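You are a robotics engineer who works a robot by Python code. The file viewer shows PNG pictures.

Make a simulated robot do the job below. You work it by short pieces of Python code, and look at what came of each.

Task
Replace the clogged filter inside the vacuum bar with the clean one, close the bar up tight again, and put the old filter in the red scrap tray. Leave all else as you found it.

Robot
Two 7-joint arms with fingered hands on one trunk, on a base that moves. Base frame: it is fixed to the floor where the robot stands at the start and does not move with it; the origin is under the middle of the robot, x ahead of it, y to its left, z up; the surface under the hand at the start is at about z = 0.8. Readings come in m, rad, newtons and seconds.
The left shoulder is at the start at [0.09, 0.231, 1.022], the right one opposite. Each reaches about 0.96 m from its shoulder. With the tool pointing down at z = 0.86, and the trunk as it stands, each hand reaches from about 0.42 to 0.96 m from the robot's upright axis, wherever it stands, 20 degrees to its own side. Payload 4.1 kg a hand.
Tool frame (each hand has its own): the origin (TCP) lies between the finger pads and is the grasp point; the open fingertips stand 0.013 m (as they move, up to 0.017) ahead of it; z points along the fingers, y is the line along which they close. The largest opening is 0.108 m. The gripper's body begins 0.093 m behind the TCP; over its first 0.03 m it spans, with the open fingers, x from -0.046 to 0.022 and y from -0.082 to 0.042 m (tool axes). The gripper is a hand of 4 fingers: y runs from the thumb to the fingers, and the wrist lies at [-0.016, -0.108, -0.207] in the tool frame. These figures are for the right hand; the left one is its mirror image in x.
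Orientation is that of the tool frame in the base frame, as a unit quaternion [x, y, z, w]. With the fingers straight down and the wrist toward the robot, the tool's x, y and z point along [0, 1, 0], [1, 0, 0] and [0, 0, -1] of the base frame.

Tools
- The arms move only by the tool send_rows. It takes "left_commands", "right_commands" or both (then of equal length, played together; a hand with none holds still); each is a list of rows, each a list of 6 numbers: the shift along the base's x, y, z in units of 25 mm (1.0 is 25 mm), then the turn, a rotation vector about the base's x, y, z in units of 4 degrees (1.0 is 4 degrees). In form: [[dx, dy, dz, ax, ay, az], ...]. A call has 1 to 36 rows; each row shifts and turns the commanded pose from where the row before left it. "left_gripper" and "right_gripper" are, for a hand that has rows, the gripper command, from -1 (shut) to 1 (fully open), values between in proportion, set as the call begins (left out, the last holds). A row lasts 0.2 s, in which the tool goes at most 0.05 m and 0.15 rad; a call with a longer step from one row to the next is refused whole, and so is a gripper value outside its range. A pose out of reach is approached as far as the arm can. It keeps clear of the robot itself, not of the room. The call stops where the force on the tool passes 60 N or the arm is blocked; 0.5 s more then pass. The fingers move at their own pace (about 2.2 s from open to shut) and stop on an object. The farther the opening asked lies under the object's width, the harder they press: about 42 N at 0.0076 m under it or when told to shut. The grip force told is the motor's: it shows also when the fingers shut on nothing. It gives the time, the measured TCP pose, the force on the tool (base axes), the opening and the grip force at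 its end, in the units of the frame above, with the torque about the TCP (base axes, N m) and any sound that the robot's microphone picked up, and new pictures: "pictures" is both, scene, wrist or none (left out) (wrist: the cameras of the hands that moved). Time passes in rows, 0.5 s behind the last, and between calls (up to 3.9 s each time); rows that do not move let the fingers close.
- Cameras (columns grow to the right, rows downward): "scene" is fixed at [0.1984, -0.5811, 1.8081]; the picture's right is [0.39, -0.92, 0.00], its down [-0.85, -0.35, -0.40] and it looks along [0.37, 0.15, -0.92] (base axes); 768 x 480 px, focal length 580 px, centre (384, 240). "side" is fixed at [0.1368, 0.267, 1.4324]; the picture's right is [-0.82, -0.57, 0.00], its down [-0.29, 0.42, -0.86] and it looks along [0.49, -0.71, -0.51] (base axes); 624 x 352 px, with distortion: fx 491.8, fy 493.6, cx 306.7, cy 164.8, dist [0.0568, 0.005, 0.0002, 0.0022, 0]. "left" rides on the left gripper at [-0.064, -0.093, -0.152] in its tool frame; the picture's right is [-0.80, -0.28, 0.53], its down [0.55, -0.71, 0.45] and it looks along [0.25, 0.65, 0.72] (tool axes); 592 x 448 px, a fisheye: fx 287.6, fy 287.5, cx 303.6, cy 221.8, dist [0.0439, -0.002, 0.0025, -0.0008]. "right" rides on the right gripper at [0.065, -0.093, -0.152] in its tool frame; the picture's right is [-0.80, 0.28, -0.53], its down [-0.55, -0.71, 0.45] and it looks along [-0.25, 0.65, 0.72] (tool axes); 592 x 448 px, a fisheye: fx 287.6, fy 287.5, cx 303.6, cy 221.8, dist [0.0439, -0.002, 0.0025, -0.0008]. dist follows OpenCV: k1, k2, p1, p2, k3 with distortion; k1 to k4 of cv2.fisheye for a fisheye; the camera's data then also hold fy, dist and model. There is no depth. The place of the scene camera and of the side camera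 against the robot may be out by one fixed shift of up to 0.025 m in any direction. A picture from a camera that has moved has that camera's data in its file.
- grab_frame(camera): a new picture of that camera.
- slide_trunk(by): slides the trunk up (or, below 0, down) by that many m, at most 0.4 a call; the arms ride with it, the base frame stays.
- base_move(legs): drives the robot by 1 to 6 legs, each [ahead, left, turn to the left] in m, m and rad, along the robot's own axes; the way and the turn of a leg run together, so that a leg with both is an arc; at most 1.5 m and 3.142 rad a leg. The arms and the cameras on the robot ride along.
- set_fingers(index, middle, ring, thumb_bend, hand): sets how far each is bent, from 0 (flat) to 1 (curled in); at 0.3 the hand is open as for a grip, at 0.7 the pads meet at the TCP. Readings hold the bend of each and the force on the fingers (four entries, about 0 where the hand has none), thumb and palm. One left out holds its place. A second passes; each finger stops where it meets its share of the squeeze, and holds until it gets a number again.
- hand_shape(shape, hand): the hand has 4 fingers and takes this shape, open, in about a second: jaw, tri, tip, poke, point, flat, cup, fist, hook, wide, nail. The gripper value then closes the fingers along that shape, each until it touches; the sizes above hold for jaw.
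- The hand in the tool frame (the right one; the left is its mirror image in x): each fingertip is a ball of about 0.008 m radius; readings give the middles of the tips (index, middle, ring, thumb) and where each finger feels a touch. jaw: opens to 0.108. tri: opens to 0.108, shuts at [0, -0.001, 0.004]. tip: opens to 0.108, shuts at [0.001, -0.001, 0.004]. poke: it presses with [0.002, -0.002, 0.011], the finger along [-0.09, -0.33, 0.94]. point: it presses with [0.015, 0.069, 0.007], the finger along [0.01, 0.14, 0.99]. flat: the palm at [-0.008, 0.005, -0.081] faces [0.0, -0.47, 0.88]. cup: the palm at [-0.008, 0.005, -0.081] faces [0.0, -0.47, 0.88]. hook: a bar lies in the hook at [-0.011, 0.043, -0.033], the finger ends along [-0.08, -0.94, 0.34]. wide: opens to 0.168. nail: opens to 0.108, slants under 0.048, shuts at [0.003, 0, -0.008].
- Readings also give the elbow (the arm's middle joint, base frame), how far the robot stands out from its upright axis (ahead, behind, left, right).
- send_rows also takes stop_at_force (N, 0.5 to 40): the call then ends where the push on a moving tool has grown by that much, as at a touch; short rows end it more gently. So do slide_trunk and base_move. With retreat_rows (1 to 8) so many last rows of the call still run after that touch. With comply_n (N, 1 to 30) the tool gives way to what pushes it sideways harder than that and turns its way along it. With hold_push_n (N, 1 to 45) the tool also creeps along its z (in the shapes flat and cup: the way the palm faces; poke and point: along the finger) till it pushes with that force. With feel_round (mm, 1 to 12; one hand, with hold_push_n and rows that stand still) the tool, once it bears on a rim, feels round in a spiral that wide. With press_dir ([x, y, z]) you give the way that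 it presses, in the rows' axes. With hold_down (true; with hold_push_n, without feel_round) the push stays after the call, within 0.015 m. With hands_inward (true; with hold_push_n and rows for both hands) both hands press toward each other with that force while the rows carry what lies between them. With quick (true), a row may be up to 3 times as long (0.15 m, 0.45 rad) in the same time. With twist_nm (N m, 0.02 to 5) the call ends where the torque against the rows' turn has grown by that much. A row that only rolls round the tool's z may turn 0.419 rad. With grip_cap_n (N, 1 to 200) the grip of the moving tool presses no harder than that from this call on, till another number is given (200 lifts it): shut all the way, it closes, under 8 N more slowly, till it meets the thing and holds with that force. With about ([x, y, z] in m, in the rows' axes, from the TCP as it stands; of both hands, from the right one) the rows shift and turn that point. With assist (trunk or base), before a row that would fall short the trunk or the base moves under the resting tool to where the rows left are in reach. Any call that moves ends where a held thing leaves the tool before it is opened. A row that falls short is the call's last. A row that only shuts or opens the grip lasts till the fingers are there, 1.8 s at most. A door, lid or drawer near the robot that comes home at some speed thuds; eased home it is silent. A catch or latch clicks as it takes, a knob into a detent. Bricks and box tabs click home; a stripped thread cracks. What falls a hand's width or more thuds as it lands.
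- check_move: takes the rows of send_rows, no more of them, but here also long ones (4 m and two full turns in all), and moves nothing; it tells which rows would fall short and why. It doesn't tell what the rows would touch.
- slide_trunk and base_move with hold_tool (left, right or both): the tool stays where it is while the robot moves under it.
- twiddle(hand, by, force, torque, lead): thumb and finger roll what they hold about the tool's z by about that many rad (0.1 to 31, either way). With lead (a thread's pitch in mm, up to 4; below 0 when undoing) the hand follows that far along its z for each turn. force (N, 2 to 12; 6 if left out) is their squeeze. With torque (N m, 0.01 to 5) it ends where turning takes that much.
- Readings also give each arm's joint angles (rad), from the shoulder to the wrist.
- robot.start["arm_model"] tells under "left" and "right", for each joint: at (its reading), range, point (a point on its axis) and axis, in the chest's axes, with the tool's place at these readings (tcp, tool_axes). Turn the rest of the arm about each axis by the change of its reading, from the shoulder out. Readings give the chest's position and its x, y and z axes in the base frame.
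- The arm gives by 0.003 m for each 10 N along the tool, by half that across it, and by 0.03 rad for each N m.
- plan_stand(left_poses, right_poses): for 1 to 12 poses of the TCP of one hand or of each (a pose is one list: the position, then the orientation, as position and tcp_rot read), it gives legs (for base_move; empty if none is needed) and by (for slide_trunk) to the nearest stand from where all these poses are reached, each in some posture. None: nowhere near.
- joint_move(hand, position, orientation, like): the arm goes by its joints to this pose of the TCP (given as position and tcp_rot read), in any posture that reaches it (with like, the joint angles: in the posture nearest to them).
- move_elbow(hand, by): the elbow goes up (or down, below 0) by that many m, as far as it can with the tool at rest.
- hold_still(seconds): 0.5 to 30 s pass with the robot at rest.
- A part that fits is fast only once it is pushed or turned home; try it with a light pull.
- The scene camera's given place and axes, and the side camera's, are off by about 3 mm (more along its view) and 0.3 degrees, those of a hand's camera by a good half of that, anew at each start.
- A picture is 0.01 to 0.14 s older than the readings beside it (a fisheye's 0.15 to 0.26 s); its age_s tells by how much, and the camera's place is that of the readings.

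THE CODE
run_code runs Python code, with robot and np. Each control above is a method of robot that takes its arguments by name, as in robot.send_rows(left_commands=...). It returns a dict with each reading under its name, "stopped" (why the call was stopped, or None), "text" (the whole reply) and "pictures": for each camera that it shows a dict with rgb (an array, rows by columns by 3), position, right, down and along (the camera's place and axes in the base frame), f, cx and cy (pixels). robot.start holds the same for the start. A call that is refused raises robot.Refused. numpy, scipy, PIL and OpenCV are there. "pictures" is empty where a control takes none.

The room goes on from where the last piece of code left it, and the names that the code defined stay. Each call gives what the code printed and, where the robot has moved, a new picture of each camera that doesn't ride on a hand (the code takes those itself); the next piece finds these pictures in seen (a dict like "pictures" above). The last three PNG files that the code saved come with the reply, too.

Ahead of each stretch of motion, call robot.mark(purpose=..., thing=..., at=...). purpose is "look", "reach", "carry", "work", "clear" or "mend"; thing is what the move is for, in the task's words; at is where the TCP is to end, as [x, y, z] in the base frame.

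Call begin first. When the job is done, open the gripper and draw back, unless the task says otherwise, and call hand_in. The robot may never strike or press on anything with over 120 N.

Request:
begin()

```text
The code runs in /workdir/runs/start0.
t: 0.0
left_position: [0.6736, -0.0292, 1.0689]
left_tcp_rot: [0.707, 0.707, 0.0, -0.001]
left_force: [0.8, -0.5, -0.1]
left_wrist_torque: [0.01, -0.02, 0.03]
left_opening: 0.1078
left_finger_force: 0.1
left_shape: jaw
left_bend: [0.3, 0.3, 0.3, 0.3]
left_finger forces: [0.0, 0.0, 0.1, 0.0, 0.0, 0.0]
left_fingertips: [[-0.0094, 0.0609, 0.0043], [0.0105, 0.062, 0.0041], [0.0277, 0.0618, -0.0006], [0.0069, -0.0615, 0.0021]]
left_joint angles: [1.937, 0.634, -1.164, 1.201, -1.782, 1.569, -2.166]
left_elbow: [0.4309, 0.2801, 1.1907]
right_position: [0.422, -0.5249, 1.011]
right_tcp_rot: [0.707, 0.707, 0.001, -0.001]
right_force: [-0.5, -0.9, -0.8]
right_wrist_torque: [0.01, 0.01, -0.01]
right_opening: 0.1077
right_finger_force: 0.1
right_shape: jaw
right_bend: [0.3, 0.3, 0.3, 0.3]
right_finger forces: [0.0, 0.1, 0.1, 0.0, 0.0, 0.1]
right_fingertips: [[0.0087, 0.0607, 0.0039], [-0.01, 0.0615, 0.0041], [-0.0278, 0.0617, 0.0006], [-0.0071, -0.0611, 0.002]]
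right_joint angles: [0.503, 2.566, -0.888, 1.93, -0.421, 0.642, 2.611]
right_elbow: [-0.0112, -0.4726, 1.2867]
trunk travel left (down, up): [-0.5, 0.44]
robot x, y, heading: [-0.0011, 0.0036, -0.003]
stands out: [0.756, 0.289, 0.354, 0.655]
chest position: [0.0035, -0.0016, 0.9932]
chest axes: [[1.0, 0.0, -0.0031], [0.0, 1.0, 0.0018], [0.0031, -0.0018, 1.0]]
at 0 s; pictures: scene, side
```

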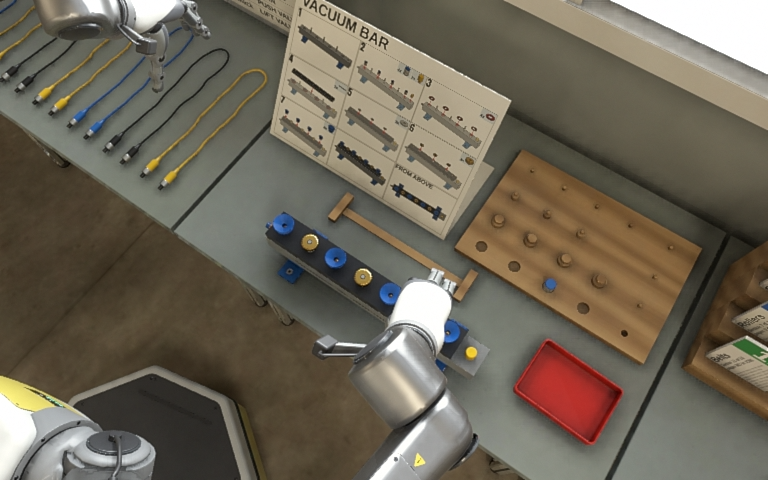

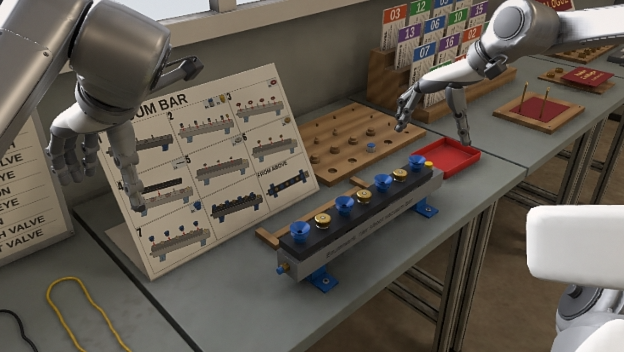

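```python
from PIL import Image
import cv2, json
print(robot.start.keys())
def save(p, name, box=None, s=1):
    im = Image.fromarray(p['rgb'])
    if box: im = im.crop(box)
    if s!=1: im = im.resize((int(im.width*s), int(im.height*s)), Image.LANCZOS)
    im.save(name)
P0 = robot.start['pictures']
for k,v in P0.items(): print(k, {a:b for a,b in v.items() if a!='rgb'})
save(P0['scene'],'a.png',(260,0,520,240),5)
r = robot.grab_frame(camera='right'); print(r.keys())
l = robot.grab_frame(camera='left')
save(r['pictures']['right'],'b.png',None,2)
save(l['pictures']['left'],'c.png',None,2)
print(robot.start['arm_model'])
```

```text
dict_keys(['stopped', 'text', 't', 'left_position', 'left_tcp_rot', 'left_force', 'left_wrist_torque', 'left_opening', 'left_finger_force', 'left_shape', 'left_bend', 'left_finger forces', 'left_fingertips', 'left_joint angles', 'left_elbow', 'right_position', 'right_tcp_rot', 'right_force', 'right_wrist_torque', 'right_opening', 'right_finger_force', 'right_shape', 'right_bend', 'right_finger forces', 'right_fingertips', 'right_joint angles', 'right_elbow', 'trunk travel left (down, up)', 'robot x, y, heading', 'stands out', 'chest position', 'chest axes', 'pictures', 'arm_model'])
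scene {'position': array([ 0.1984, -0.5811,  1.8081]), 'right': array([ 0.3857, -0.9226,  0.    ]), 'down': array([-0.8465, -0.3539, -0.3978]), 'along': array([ 0.367 ,  0.1535, -0.9175]), 'f': 580.4, 'cx': 384.0, 'cy': 240.0, 'age_s': 0.026}
right {'position': array([ 0.3309, -0.4616,  1.1626]), 'right': array([ 0.2839, -0.7981,  0.5315]), 'down': array([-0.7064, -0.5489, -0.4469]), 'along': array([ 0.6483, -0.2486, -0.7196]), 'f': 287.6, 'cx': 303.6, 'cy': 221.8, 'fy': 287.5, 'dist': array([ 0.0439, -0.002 ,  0.0025, -0.0008]), 'model': 'fisheye', 'age_s': 0.201}
left {'position': array([ 0.5808, -0.0925,  1.2203]), 'right': array([-0.2837, -0.7971, -0.533 ]), 'down': array([-0.706 ,  0.5498, -0.4465]), 'along': array([ 0.6489,  0.2497, -0.7187]), 'f': 287.6, 'cx': 303.6, 'cy': 221.8, 'fy': 287.5, 'dist': array([ 0.0439, -0.002 ,  0.0025, -0.0008]), 'model': 'fisheye', 'age_s': 0.241}
side {'position': array([0.1368, 0.267 , 1.4324]), 'right': array([-0.8226, -0.5686,  0.    ]), 'down': array([-0.2926,  0.4232, -0.8575]), 'along': array([ 0.4876, -0.7054, -0.5145]), 'f': 491.8, 'cx': 306.7, 'cy': 164.8, 'fy': 493.6, 'dist': array([0.0568, 0.005 , 0.0002, 0.0022, 0.    ]), 'model': 'radial', 'age_s': 0.049}
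dict_keys(['stopped', 'text', 'taken', 'pictures'])
{'left': {'at': [1.93801, 0.63373, -1.16483, 1.20044, -1.78233, 1.5687, -2.16648], 'range': [[-1.15192, 2.96706], [-0.40143, 2.56563], [-2.56563, 2.56563], [0.03491, 2.51327], [-2.86234, 2.86234], [-2.00713, 2.00713], [-3.00197, 3.00197]], 'point': [[0.0669, 0.1674, 0.0002], [0.0871, 0.2323, 0.0284], [0.1882, 0.2568, 0.077], [0.4286, 0.2834, 0.1968], [0.5002, 0.2134, 0.2429], [0.5578, -0.0088, 0.2868], [0.5911, -0.0089, 0.243]], 'axis': [[0.0009, -0.9559, -0.2938], [-0.3618, -0.2742, 0.891], [-0.8805, -0.2134, -0.4233], [0.4534, -0.1184, -0.8834], [-0.4477, 0.8268, -0.3406], [0.6583, 0.5625, 0.5002], [-0.6061, 0.002, 0.7954]], 'slides': [False, False, False, False, False, False, False], 'tcp': [0.6671, -0.0256, 0.0805], 'tool_axes': [[-0.0001, 1.0, -0.0026], [1.0, 0.0001, 0.0053], [0.0053, -0.0026, -1.0]]}, 'right': {'at': [0.50318, 2.56546, -0.8882, 1.93068, -0.41975, 0.64246, 2.61014], 'range': [[-1.15192, 2.96706], [-0.40143, 2.56563], [-2.56563, 2.56563], [0.03491, 2.51327], [-2.86234, 2.86234], [-2.00713, 2.00713], [-3.00197, 3.00197]], 'point': [[0.0669, -0.1639, 0.0008], [0.0774, -0.2367, 0.0035], [0.0416, -0.3018, 0.0911], [-0.0152, -0.4708, 0.2938], [0.0796, -0.5257, 0.2815], [0.307, -0.5379, 0.229], [0.3404, -0.538, 0.1852]], 'axis': [[-0.0009, -0.9548, 0.2972], [-0.8746, -0.1433, -0.4632], [-0.3111, -0.5669, 0.7628], [0.444, 0.6229, 0.6441], [0.896, -0.3048, -0.3229], [0.4035, 0.8625, 0.3055], [0.6063, -0.002, -0.7952]], 'slides': [False, False, False, False, False, False, False], 'tcp': [0.4164, -0.5222, 0.0226], 'tool_axes': [[0.0006, 1.0, -0.002], [1.0, -0.0006, 0.0057], [0.0057, -0.002, -1.0]]}}
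at 0 s; pictures: a.png, b.png, c.png
```

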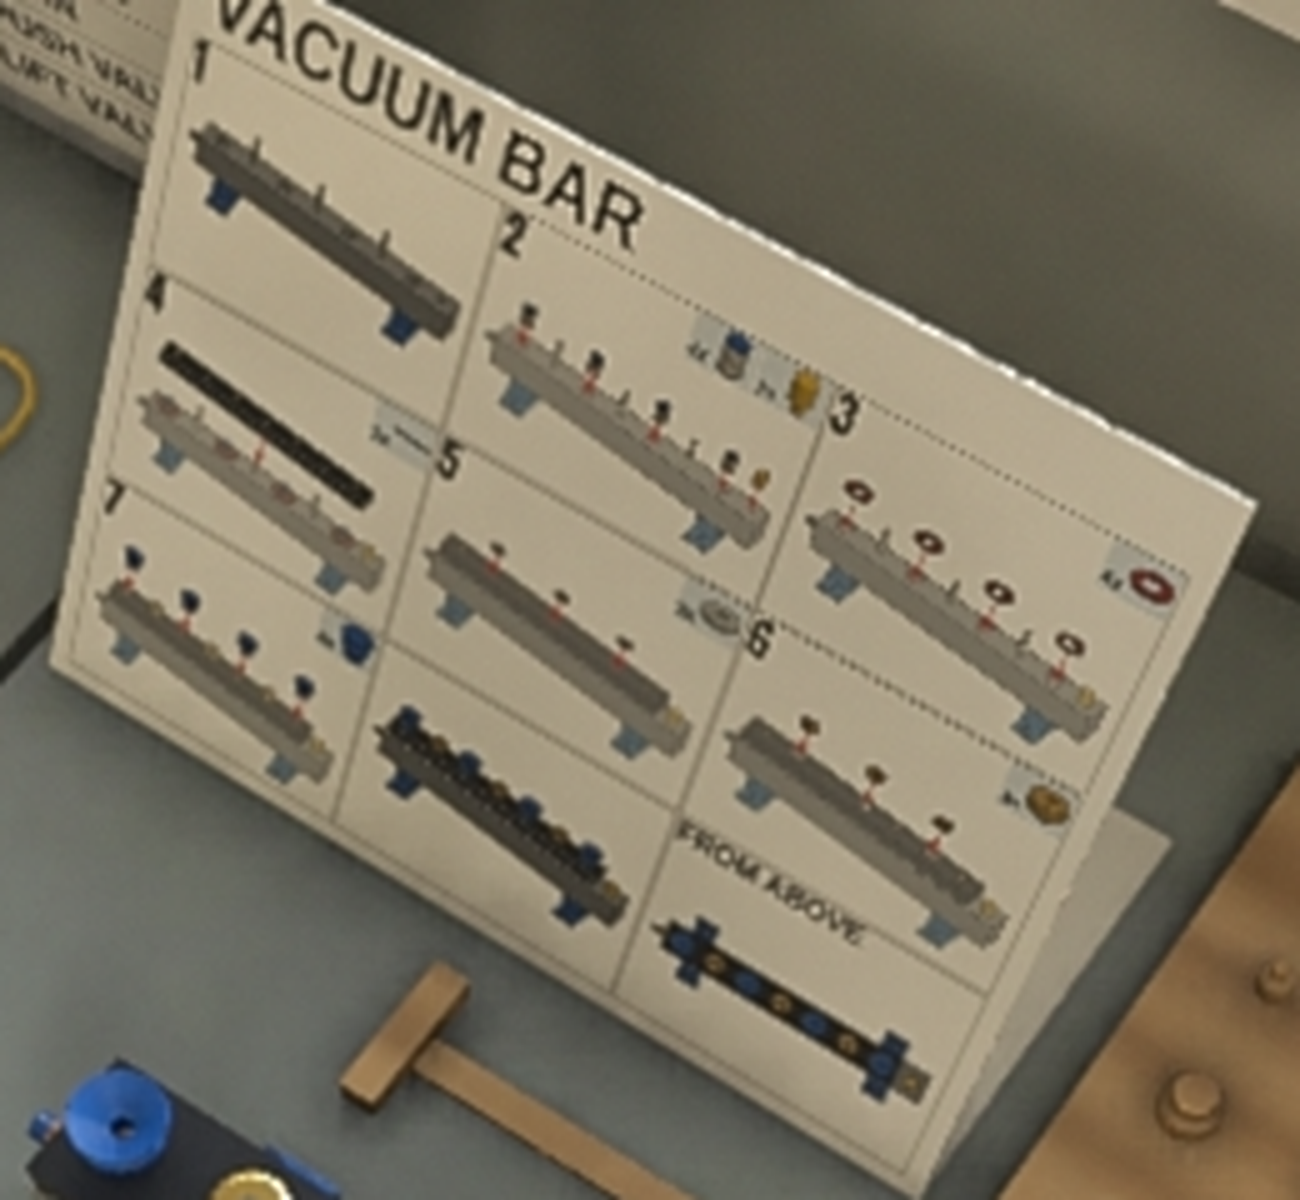

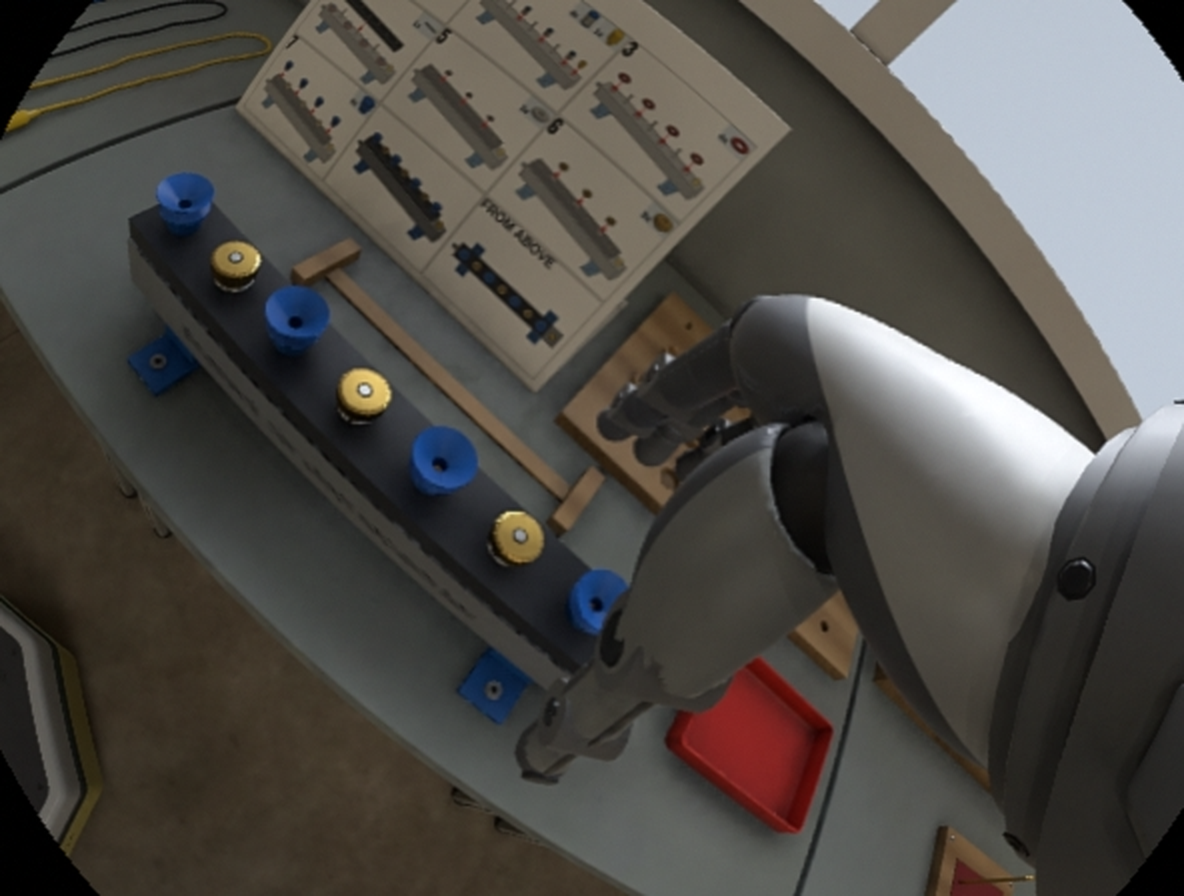

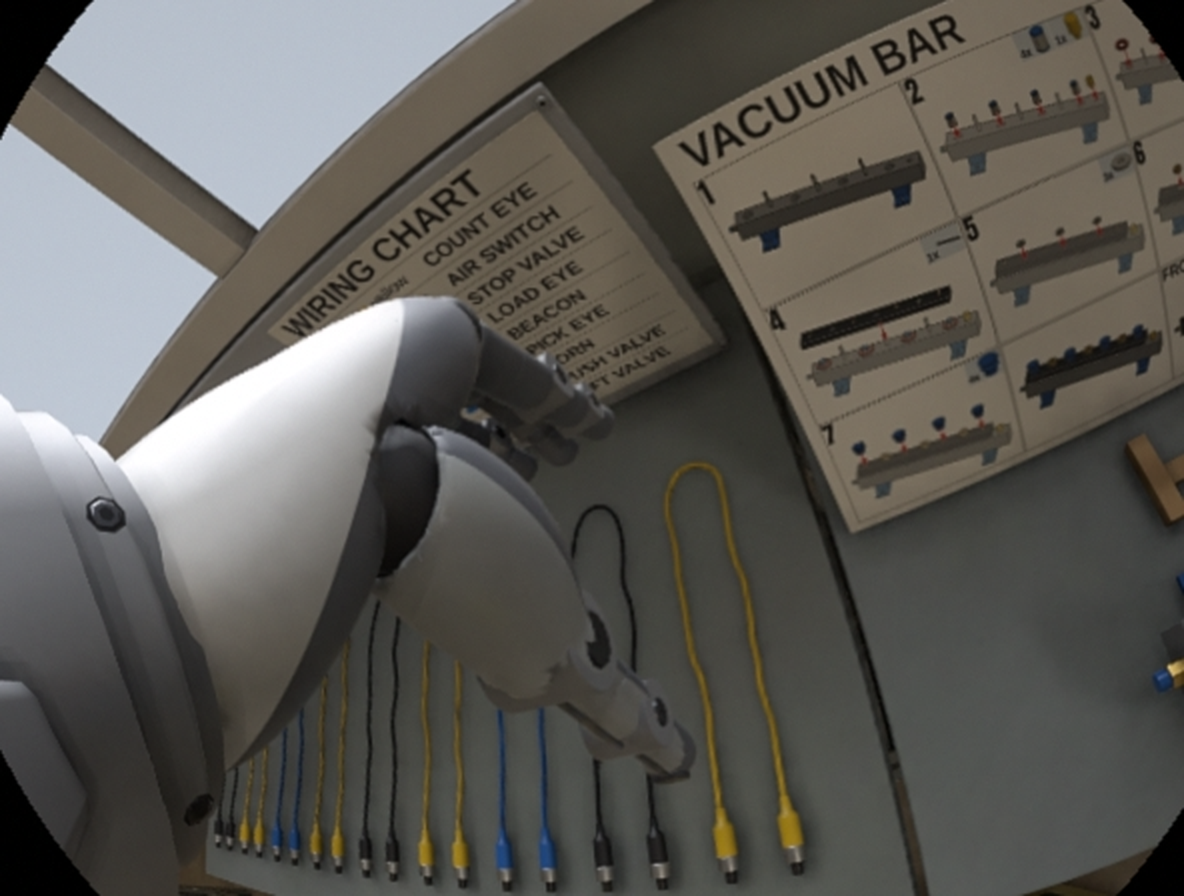

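```python
PR0 = r['pictures']['right']; PL0 = l['pictures']['left']
save(P0['scene'],'a.png',(440,130,720,460),4)
save(P0['side'],'b.png',(240,90,500,310),5)
save(P0['scene'],'c.png',(250,180,510,400),5)
```

```text
at 0 s; pictures: a.png, b.png, c.png
```

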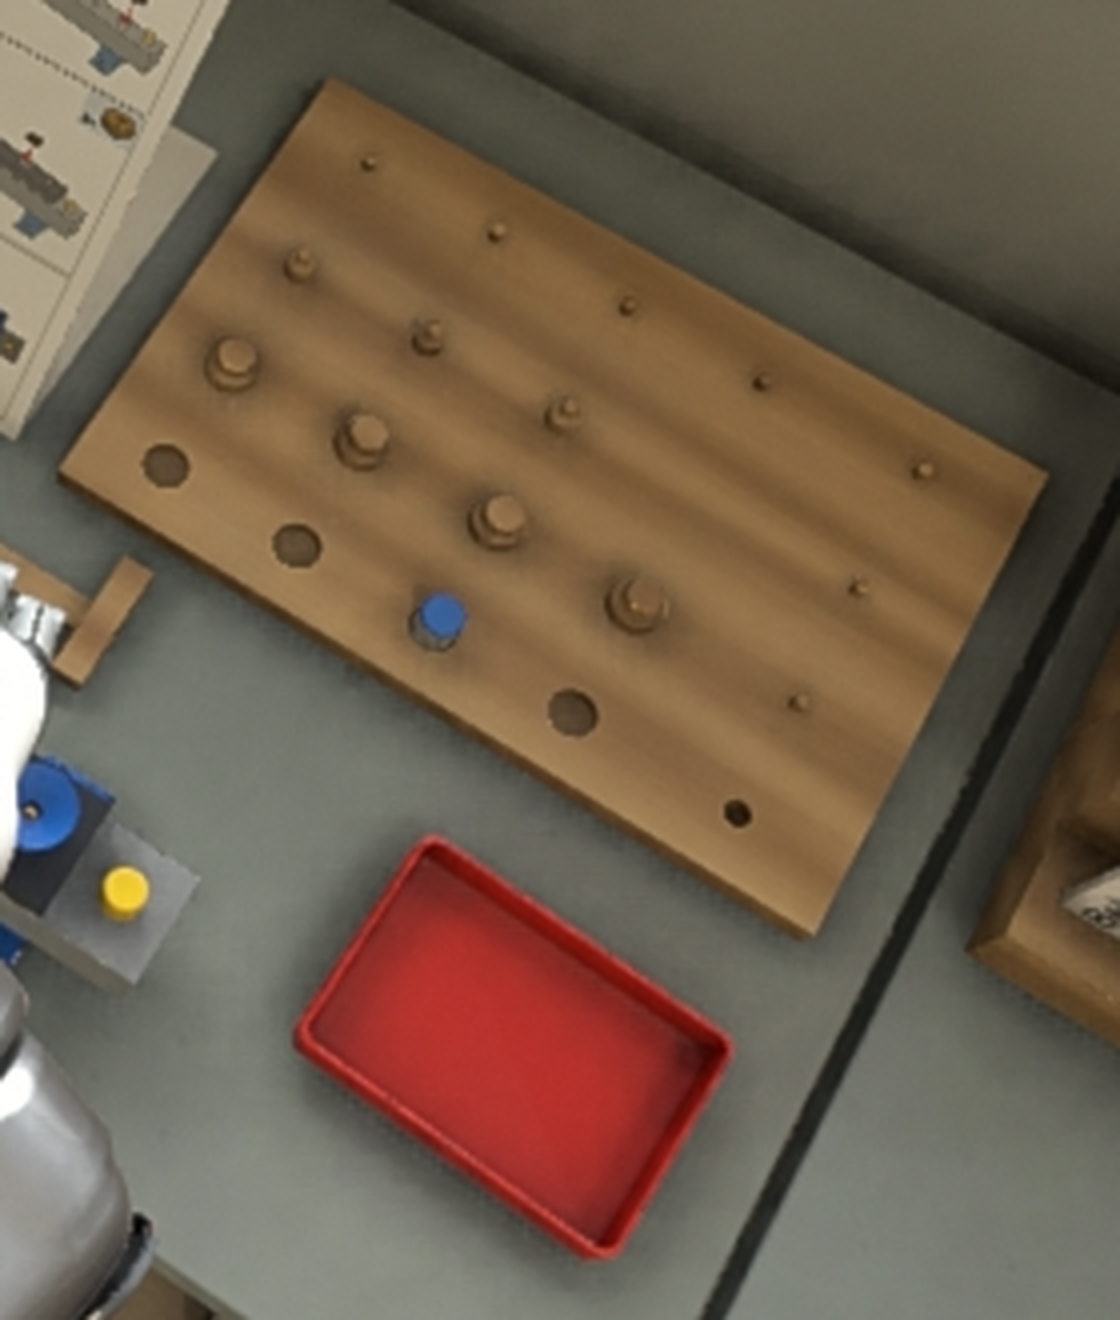

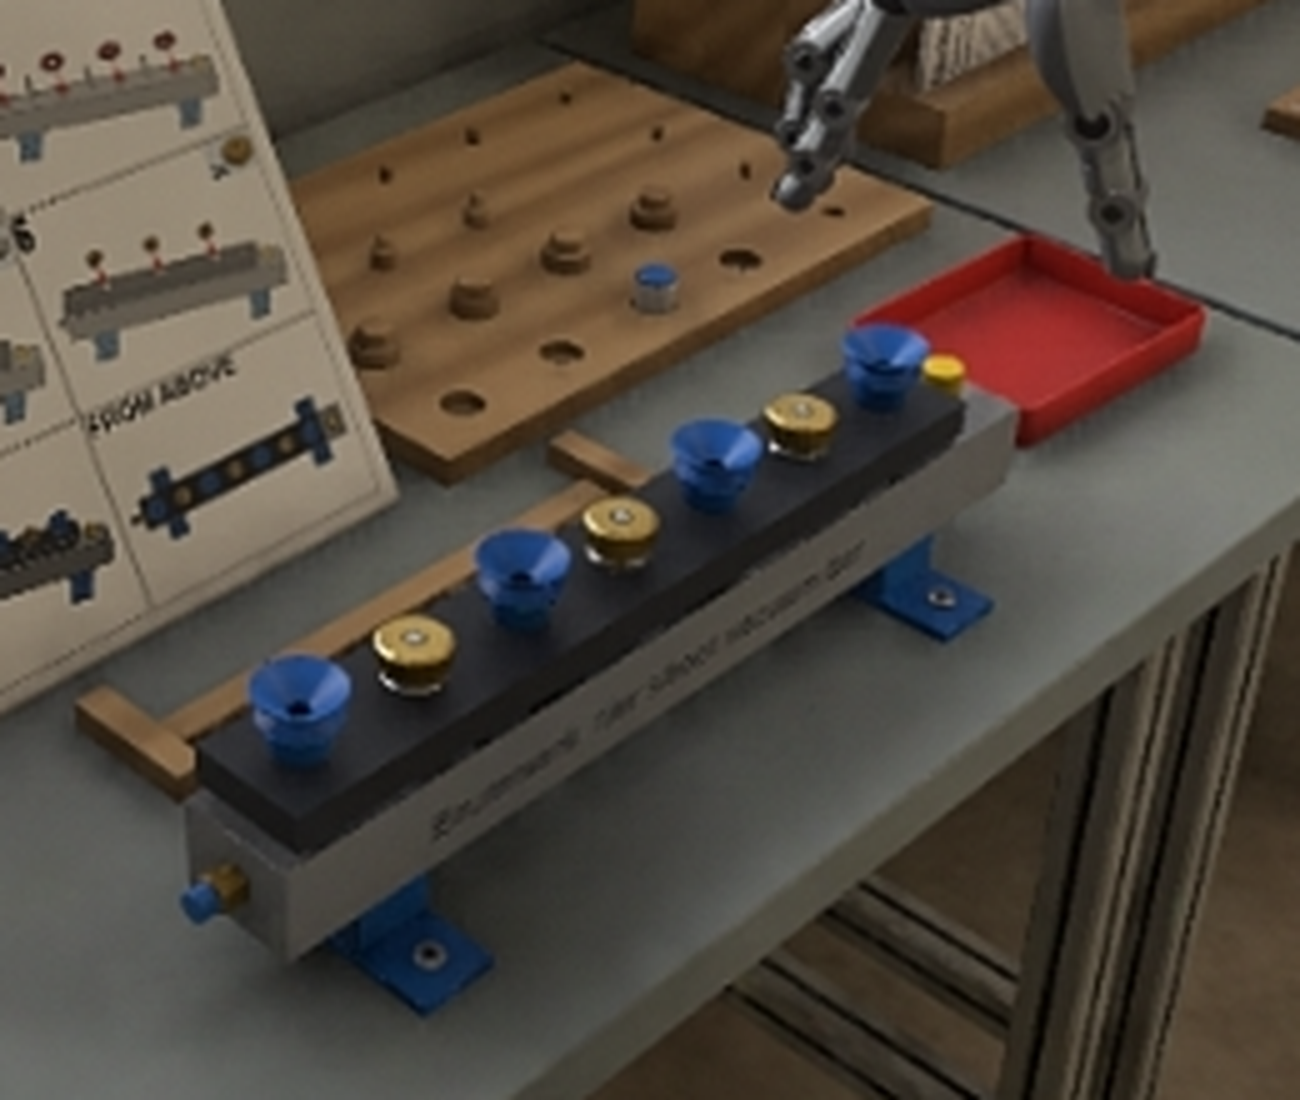

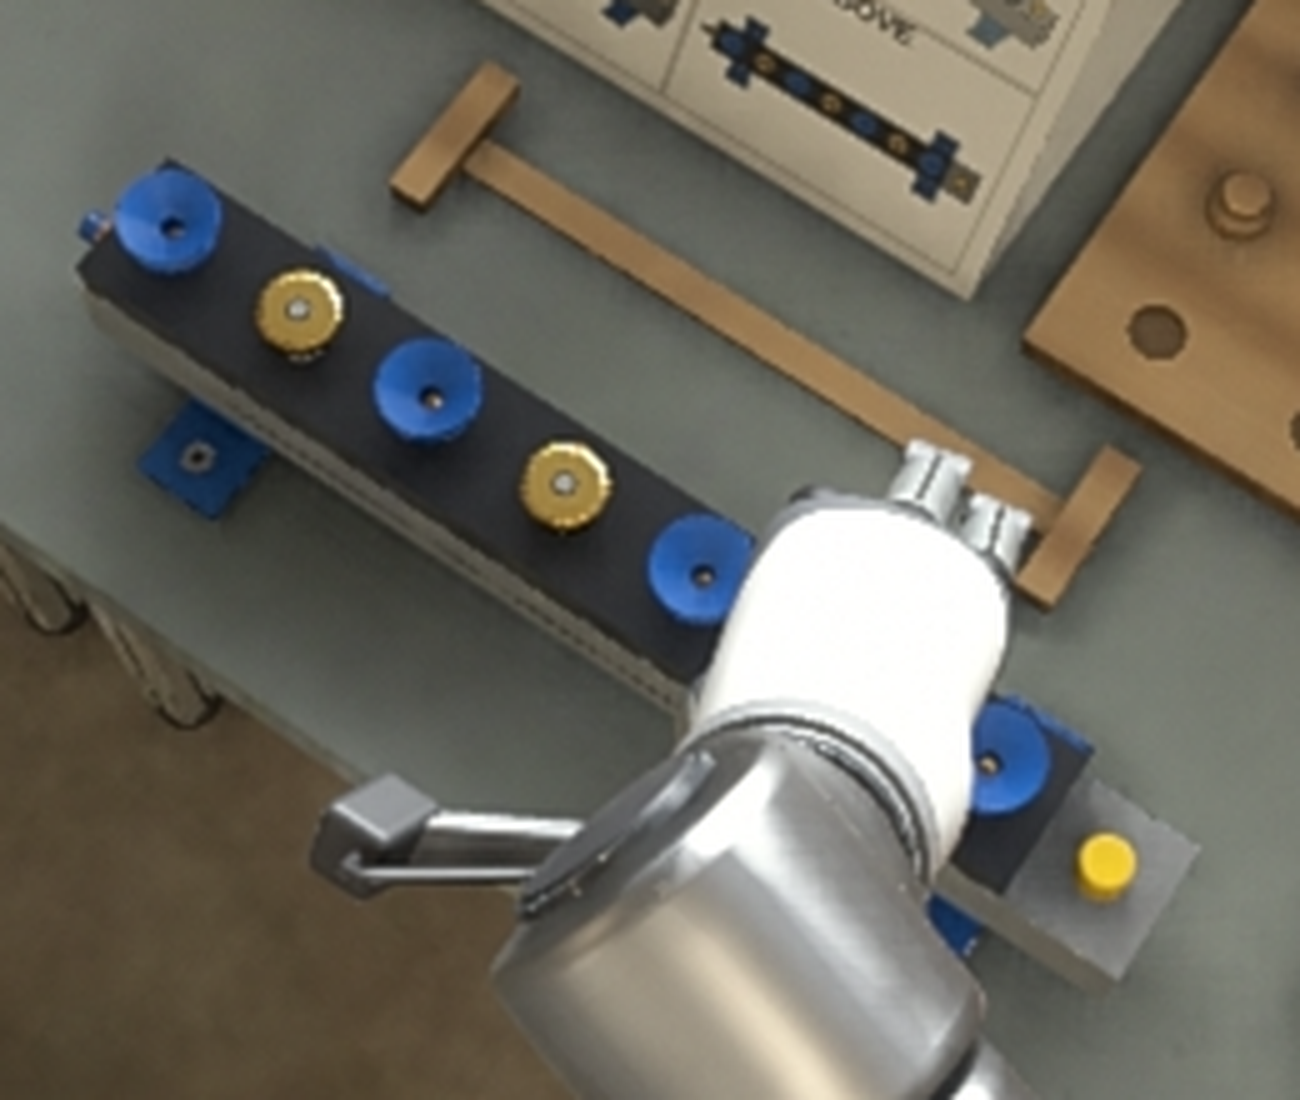

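```python
from scipy.spatial.transform import Rotation as Rot
from scipy.optimize import least_squares
np.set_printoptions(precision=4, suppress=True, linewidth=160)
def Kof(p): return np.array([[p['f'],0,p['cx']],[0,p.get('fy',p['f']),p['cy']],[0,0,1.]])
def Rof(p):
    M=np.array([p['right'],p['down'],p['along']],float)
    u,s,vt=np.linalg.svd(M); return u@vt
def proj(p,X):
    X=np.atleast_2d(np.array(X,float)); C=(X-np.array(p['position']))@Rof(p).T
    m=p.get('model')
    x=C[:,0]/C[:,2]; y=C[:,1]/C[:,2]
    if m=='fisheye':
        rr=np.hypot(C[:,0],C[:,1]); th=np.arctan2(rr,C[:,2]); k=p['dist']
        td=th*(1+k[0]*th**2+k[1]*th**4+k[2]*th**6+k[3]*th**8)
        x=C[:,0]/np.maximum(rr,1e-12)*td; y=C[:,1]/np.maximum(rr,1e-12)*td
    elif m=='radial':
        k1,k2,p1,p2,k3=p['dist']; r2=x*x+y*y; rad=1+k1*r2+k2*r2*r2+k3*r2**3
        x,y=x*rad+2*p1*x*y+p2*(r2+2*x*x), y*rad+p1*(r2+2*y*y)+2*p2*x*y
    return np.c_[p['f']*x+p['cx'], p.get('fy',p['f'])*y+p['cy']]
def ray(p,uv):
    uv=np.array(uv,float).reshape(1,1,2); m=p.get('model')
    if m=='fisheye': n=cv2.fisheye.undistortPoints(uv,Kof(p),np.array(p['dist']).reshape(4,1)).ravel()
    elif m=='radial': n=cv2.undistortPoints(uv,Kof(p),np.array(p['dist'])).ravel()
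    else: n=(uv.ravel()-[p['cx'],p['cy']])/p['f']
    d=Rof(p).T@np.array([n[0],n[1],1.]); return np.array(p['position'],float), d/np.linalg.norm(d)
def onz(p,uv,z):
    o,d=ray(p,uv); return o+d*(z-o[2])/d[2]
def tri(obs):
    A=np.zeros((3,3)); b=np.zeros(3); rs=[ray(p,uv) for p,uv in obs]
    for o,d in rs:
        M=np.eye(3)-np.outer(d,d); A+=M; b+=M@o
    X=np.linalg.solve(A,b)
    return X,[round(1000*np.linalg.norm(np.cross(X-o,d)),1) for o,d in rs]
def un(box,s,x,y): return (box[0]+x/s-0.5, box[1]+y/s-0.5)
S=P0['scene']; D=P0['side']
bS=(250,180); bD=(240,90)
obs={'n1':((299,309),(414,637),(236,257)),'n2':((565,483),(621,515),(365,390)),'n3':(None,(801,411),(520,537)),
 'boltL':((197,457),(429,954),(158,361)),'boltR':(None,(941,597),(493,690)),
 'c1':((168,218),(299,683),(186,193)),'c2':((428,388),(523,557),(297,311)),'c3':((702,569),(716,446),(444,456)),'plug':((1107,860),(943,366),None)}
for k,(a,b,c) in obs.items():
    o=[]
    if a: o.append((S,un(bS,5,*a)))
    if b: o.append((D,un(bD,5,*b)))
    if c: o.append((PR0,un((0,0),2,*c)))
    print(k,*tri(o))
    if len(o)==3: print('    SD',*tri(o[:2]),' SR',*tri([o[0],o[2]]),' DR',*tri(o[1:]))
save(PR0,'a.png',(50,70,330,370),4.5)
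save(PR0,'b.png',(150,0,400,140),5)
save(PL0,'c.png',(340,0,592,260),5)
```

```text
n1 [ 0.5073 -0.3155  0.9158] [np.float64(2.8), np.float64(2.4), np.float64(4.6)]
    SD [ 0.5065 -0.3163  0.9125] [np.float64(0.4), np.float64(0.4)]  SR [ 0.4991 -0.3233  0.934 ] [np.float64(0.7), np.float64(0.7)]  DR [ 0.5084 -0.3143  0.9163] [np.float64(3.4), np.float64(3.4)]
n2 [ 0.4846 -0.4209  0.9168] [np.float64(4.0), np.float64(2.7), np.float64(5.7)]
    SD [ 0.4839 -0.4236  0.9126] [np.float64(0.3), np.float64(0.3)]  SR [ 0.4749 -0.4251  0.9402] [np.float64(3.3), np.float64(3.3)]  DR [ 0.4847 -0.4183  0.9187] [np.float64(3.8), np.float64(3.8)]
n3 [ 0.4613 -0.5205  0.9204] [np.float64(4.3), np.float64(4.3)]
boltL [ 0.4754 -0.2772  0.8153] [np.float64(3.5), np.float64(2.8), np.float64(6.1)]
    SD [ 0.4733 -0.2778  0.8126] [np.float64(0.5), np.float64(0.5)]  SR [ 0.4661 -0.2898  0.846 ] [np.float64(3.0), np.float64(3.0)]  DR [ 0.477  -0.2764  0.8158] [np.float64(4.4), np.float64(4.4)]
boltR [ 0.4128 -0.5708  0.8195] [np.float64(5.7), np.float64(5.7)]
c1 [ 0.5184 -0.2634  0.923 ] [np.float64(2.8), np.float64(1.4), np.float64(3.7)]
    SD [ 0.5173 -0.2633  0.9212] [np.float64(1.1), np.float64(1.1)]  SR [ 0.5131 -0.2695  0.9338] [np.float64(1.9), np.float64(1.9)]  DR [ 0.5201 -0.263   0.9231] [np.float64(2.4), np.float64(2.4)]
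c2 [ 0.4953 -0.3682  0.9242] [np.float64(3.5), np.float64(2.6), np.float64(5.2)]
    SD [ 0.4947 -0.37    0.9201] [np.float64(0.4), np.float64(0.4)]  SR [ 0.4845 -0.3757  0.948 ] [np.float64(1.1), np.float64(1.1)]  DR [ 0.496  -0.3663  0.9252] [np.float64(3.6), np.float64(3.6)]
c3 [ 0.4731 -0.473   0.9238] [np.float64(5.3), np.float64(2.8), np.float64(7.2)]
    SD [ 0.4721 -0.477   0.9193] [np.float64(0.5), np.float64(0.5)]  SR [ 0.4696 -0.4736  0.9347] [np.float64(5.9), np.float64(5.9)]  DR [ 0.4725 -0.4686  0.9274] [np.float64(4.3), np.float64(4.3)]
plug [ 0.4403 -0.6296  0.8915] [np.float64(0.2), np.float64(0.2)]
at 0 s; pictures: a.png, b.png, c.png
```

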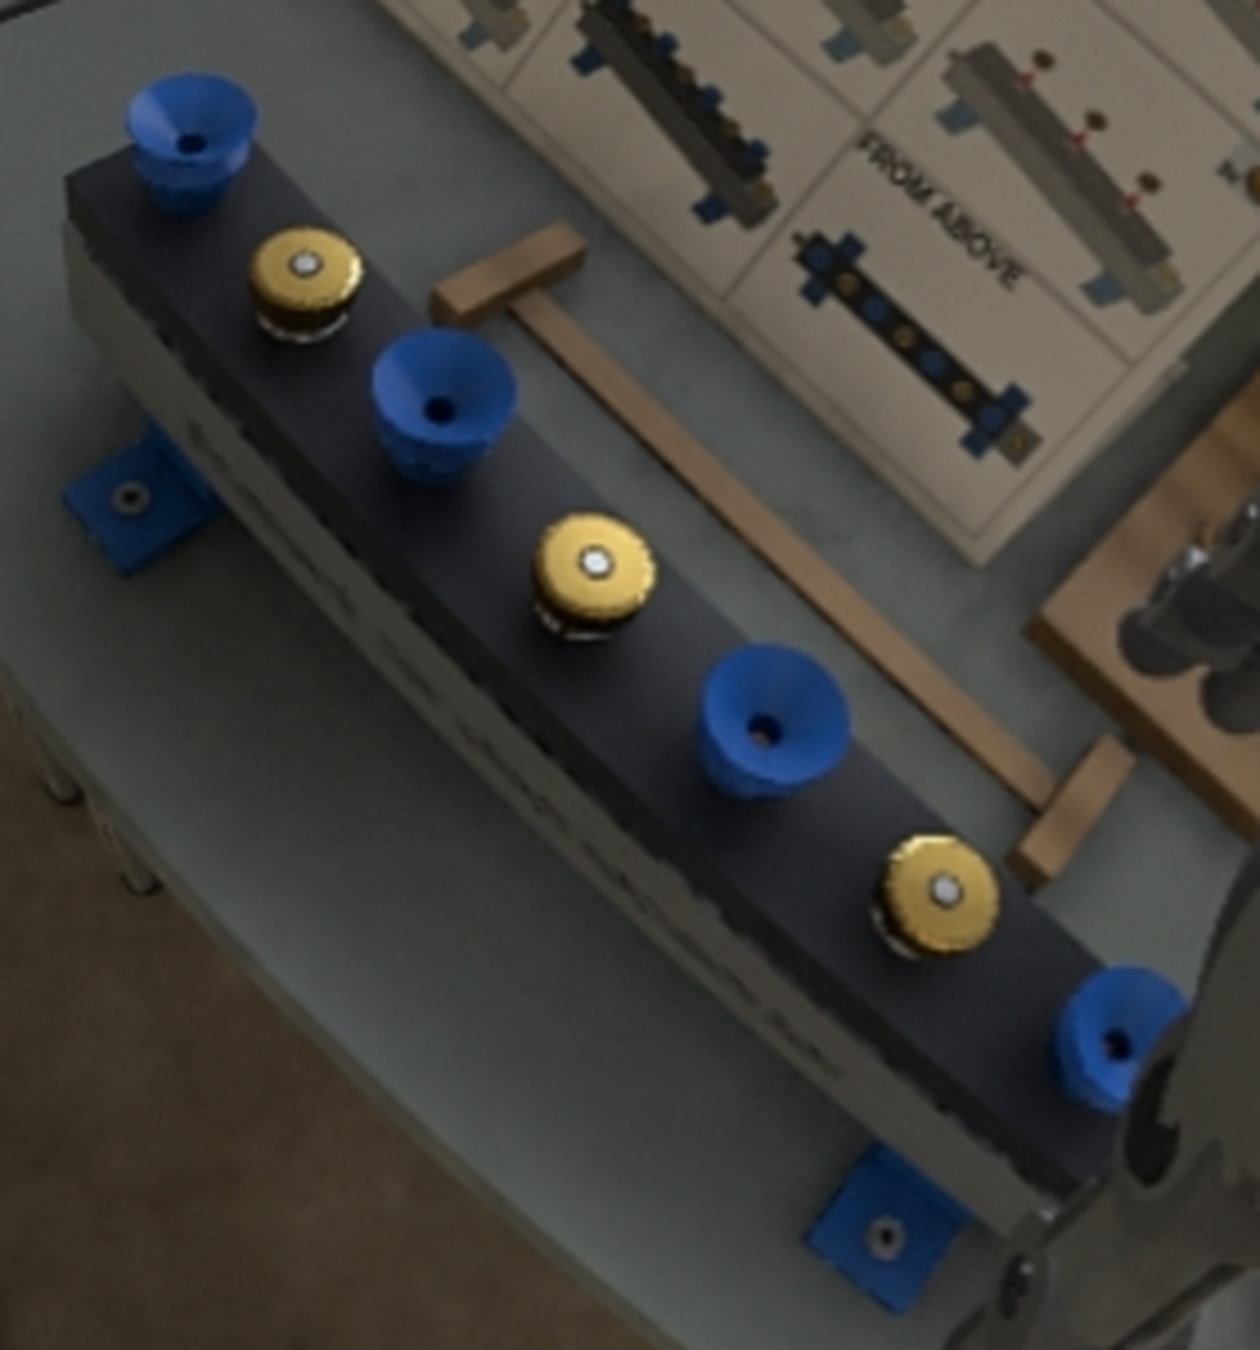

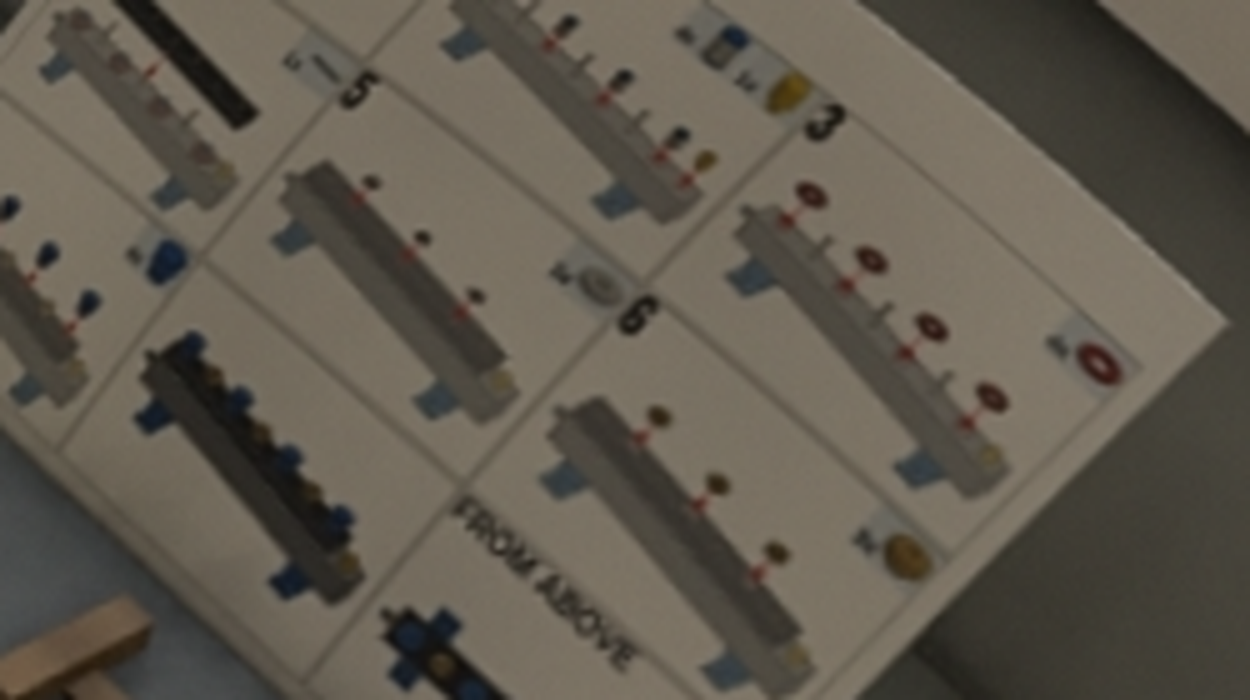

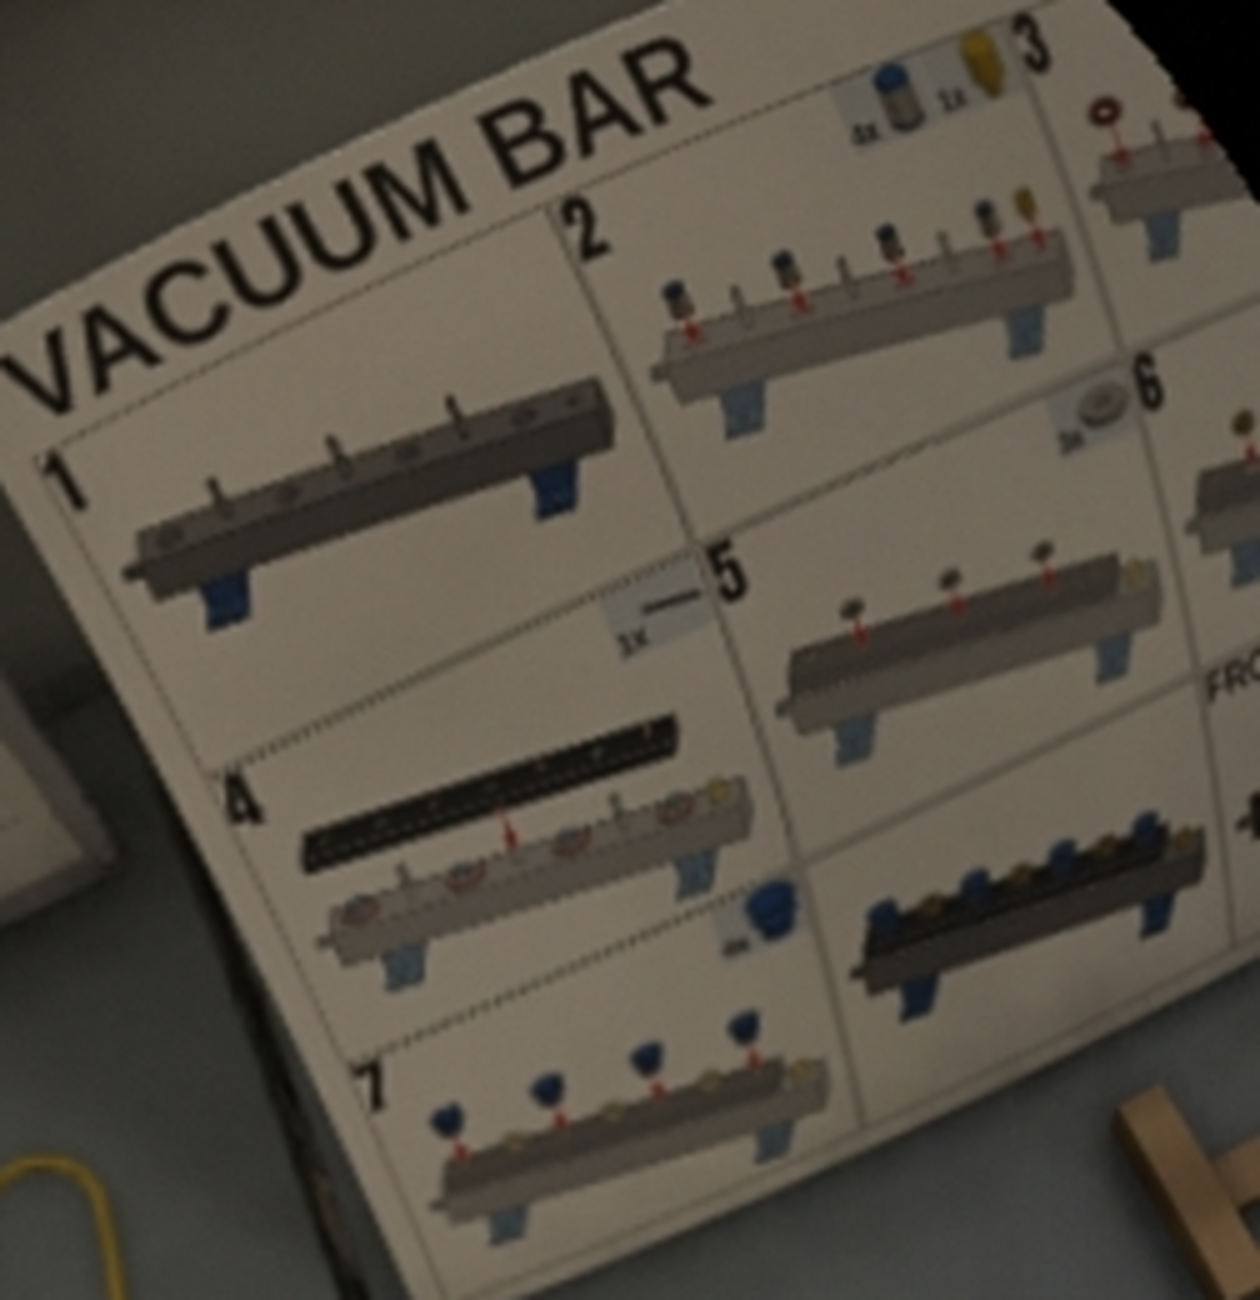

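```python
from PIL import ImageDraw
def crop(p,box,s,marks=None,gain=1.0):
    a=np.clip(p['rgb'].astype(float)*gain,0,255).astype(np.uint8)
    im=Image.fromarray(a).crop(box); im=im.resize((int(im.width*s),int(im.height*s)),Image.BICUBIC)
    d=ImageDraw.Draw(im)
    if marks is not None:
        for u,v in marks:
            x=(u+0.5-box[0])*s; y=(v+0.5-box[1])*s
            d.line([x-5,y,x+5,y],fill=(255,0,255)); d.line([x,y-5,x,y+5],fill=(255,0,255))
    return im
crop(D,(0,50,330,352),4,gain=1.3).save('a.png')
crop(S,(100,0,360,240),5).save('b.png')
crop(PL0,(310,200,592,448),4.5,gain=1.5).save('c.png')
```

```text
at 0 s; pictures: a.png, b.png, c.png
```

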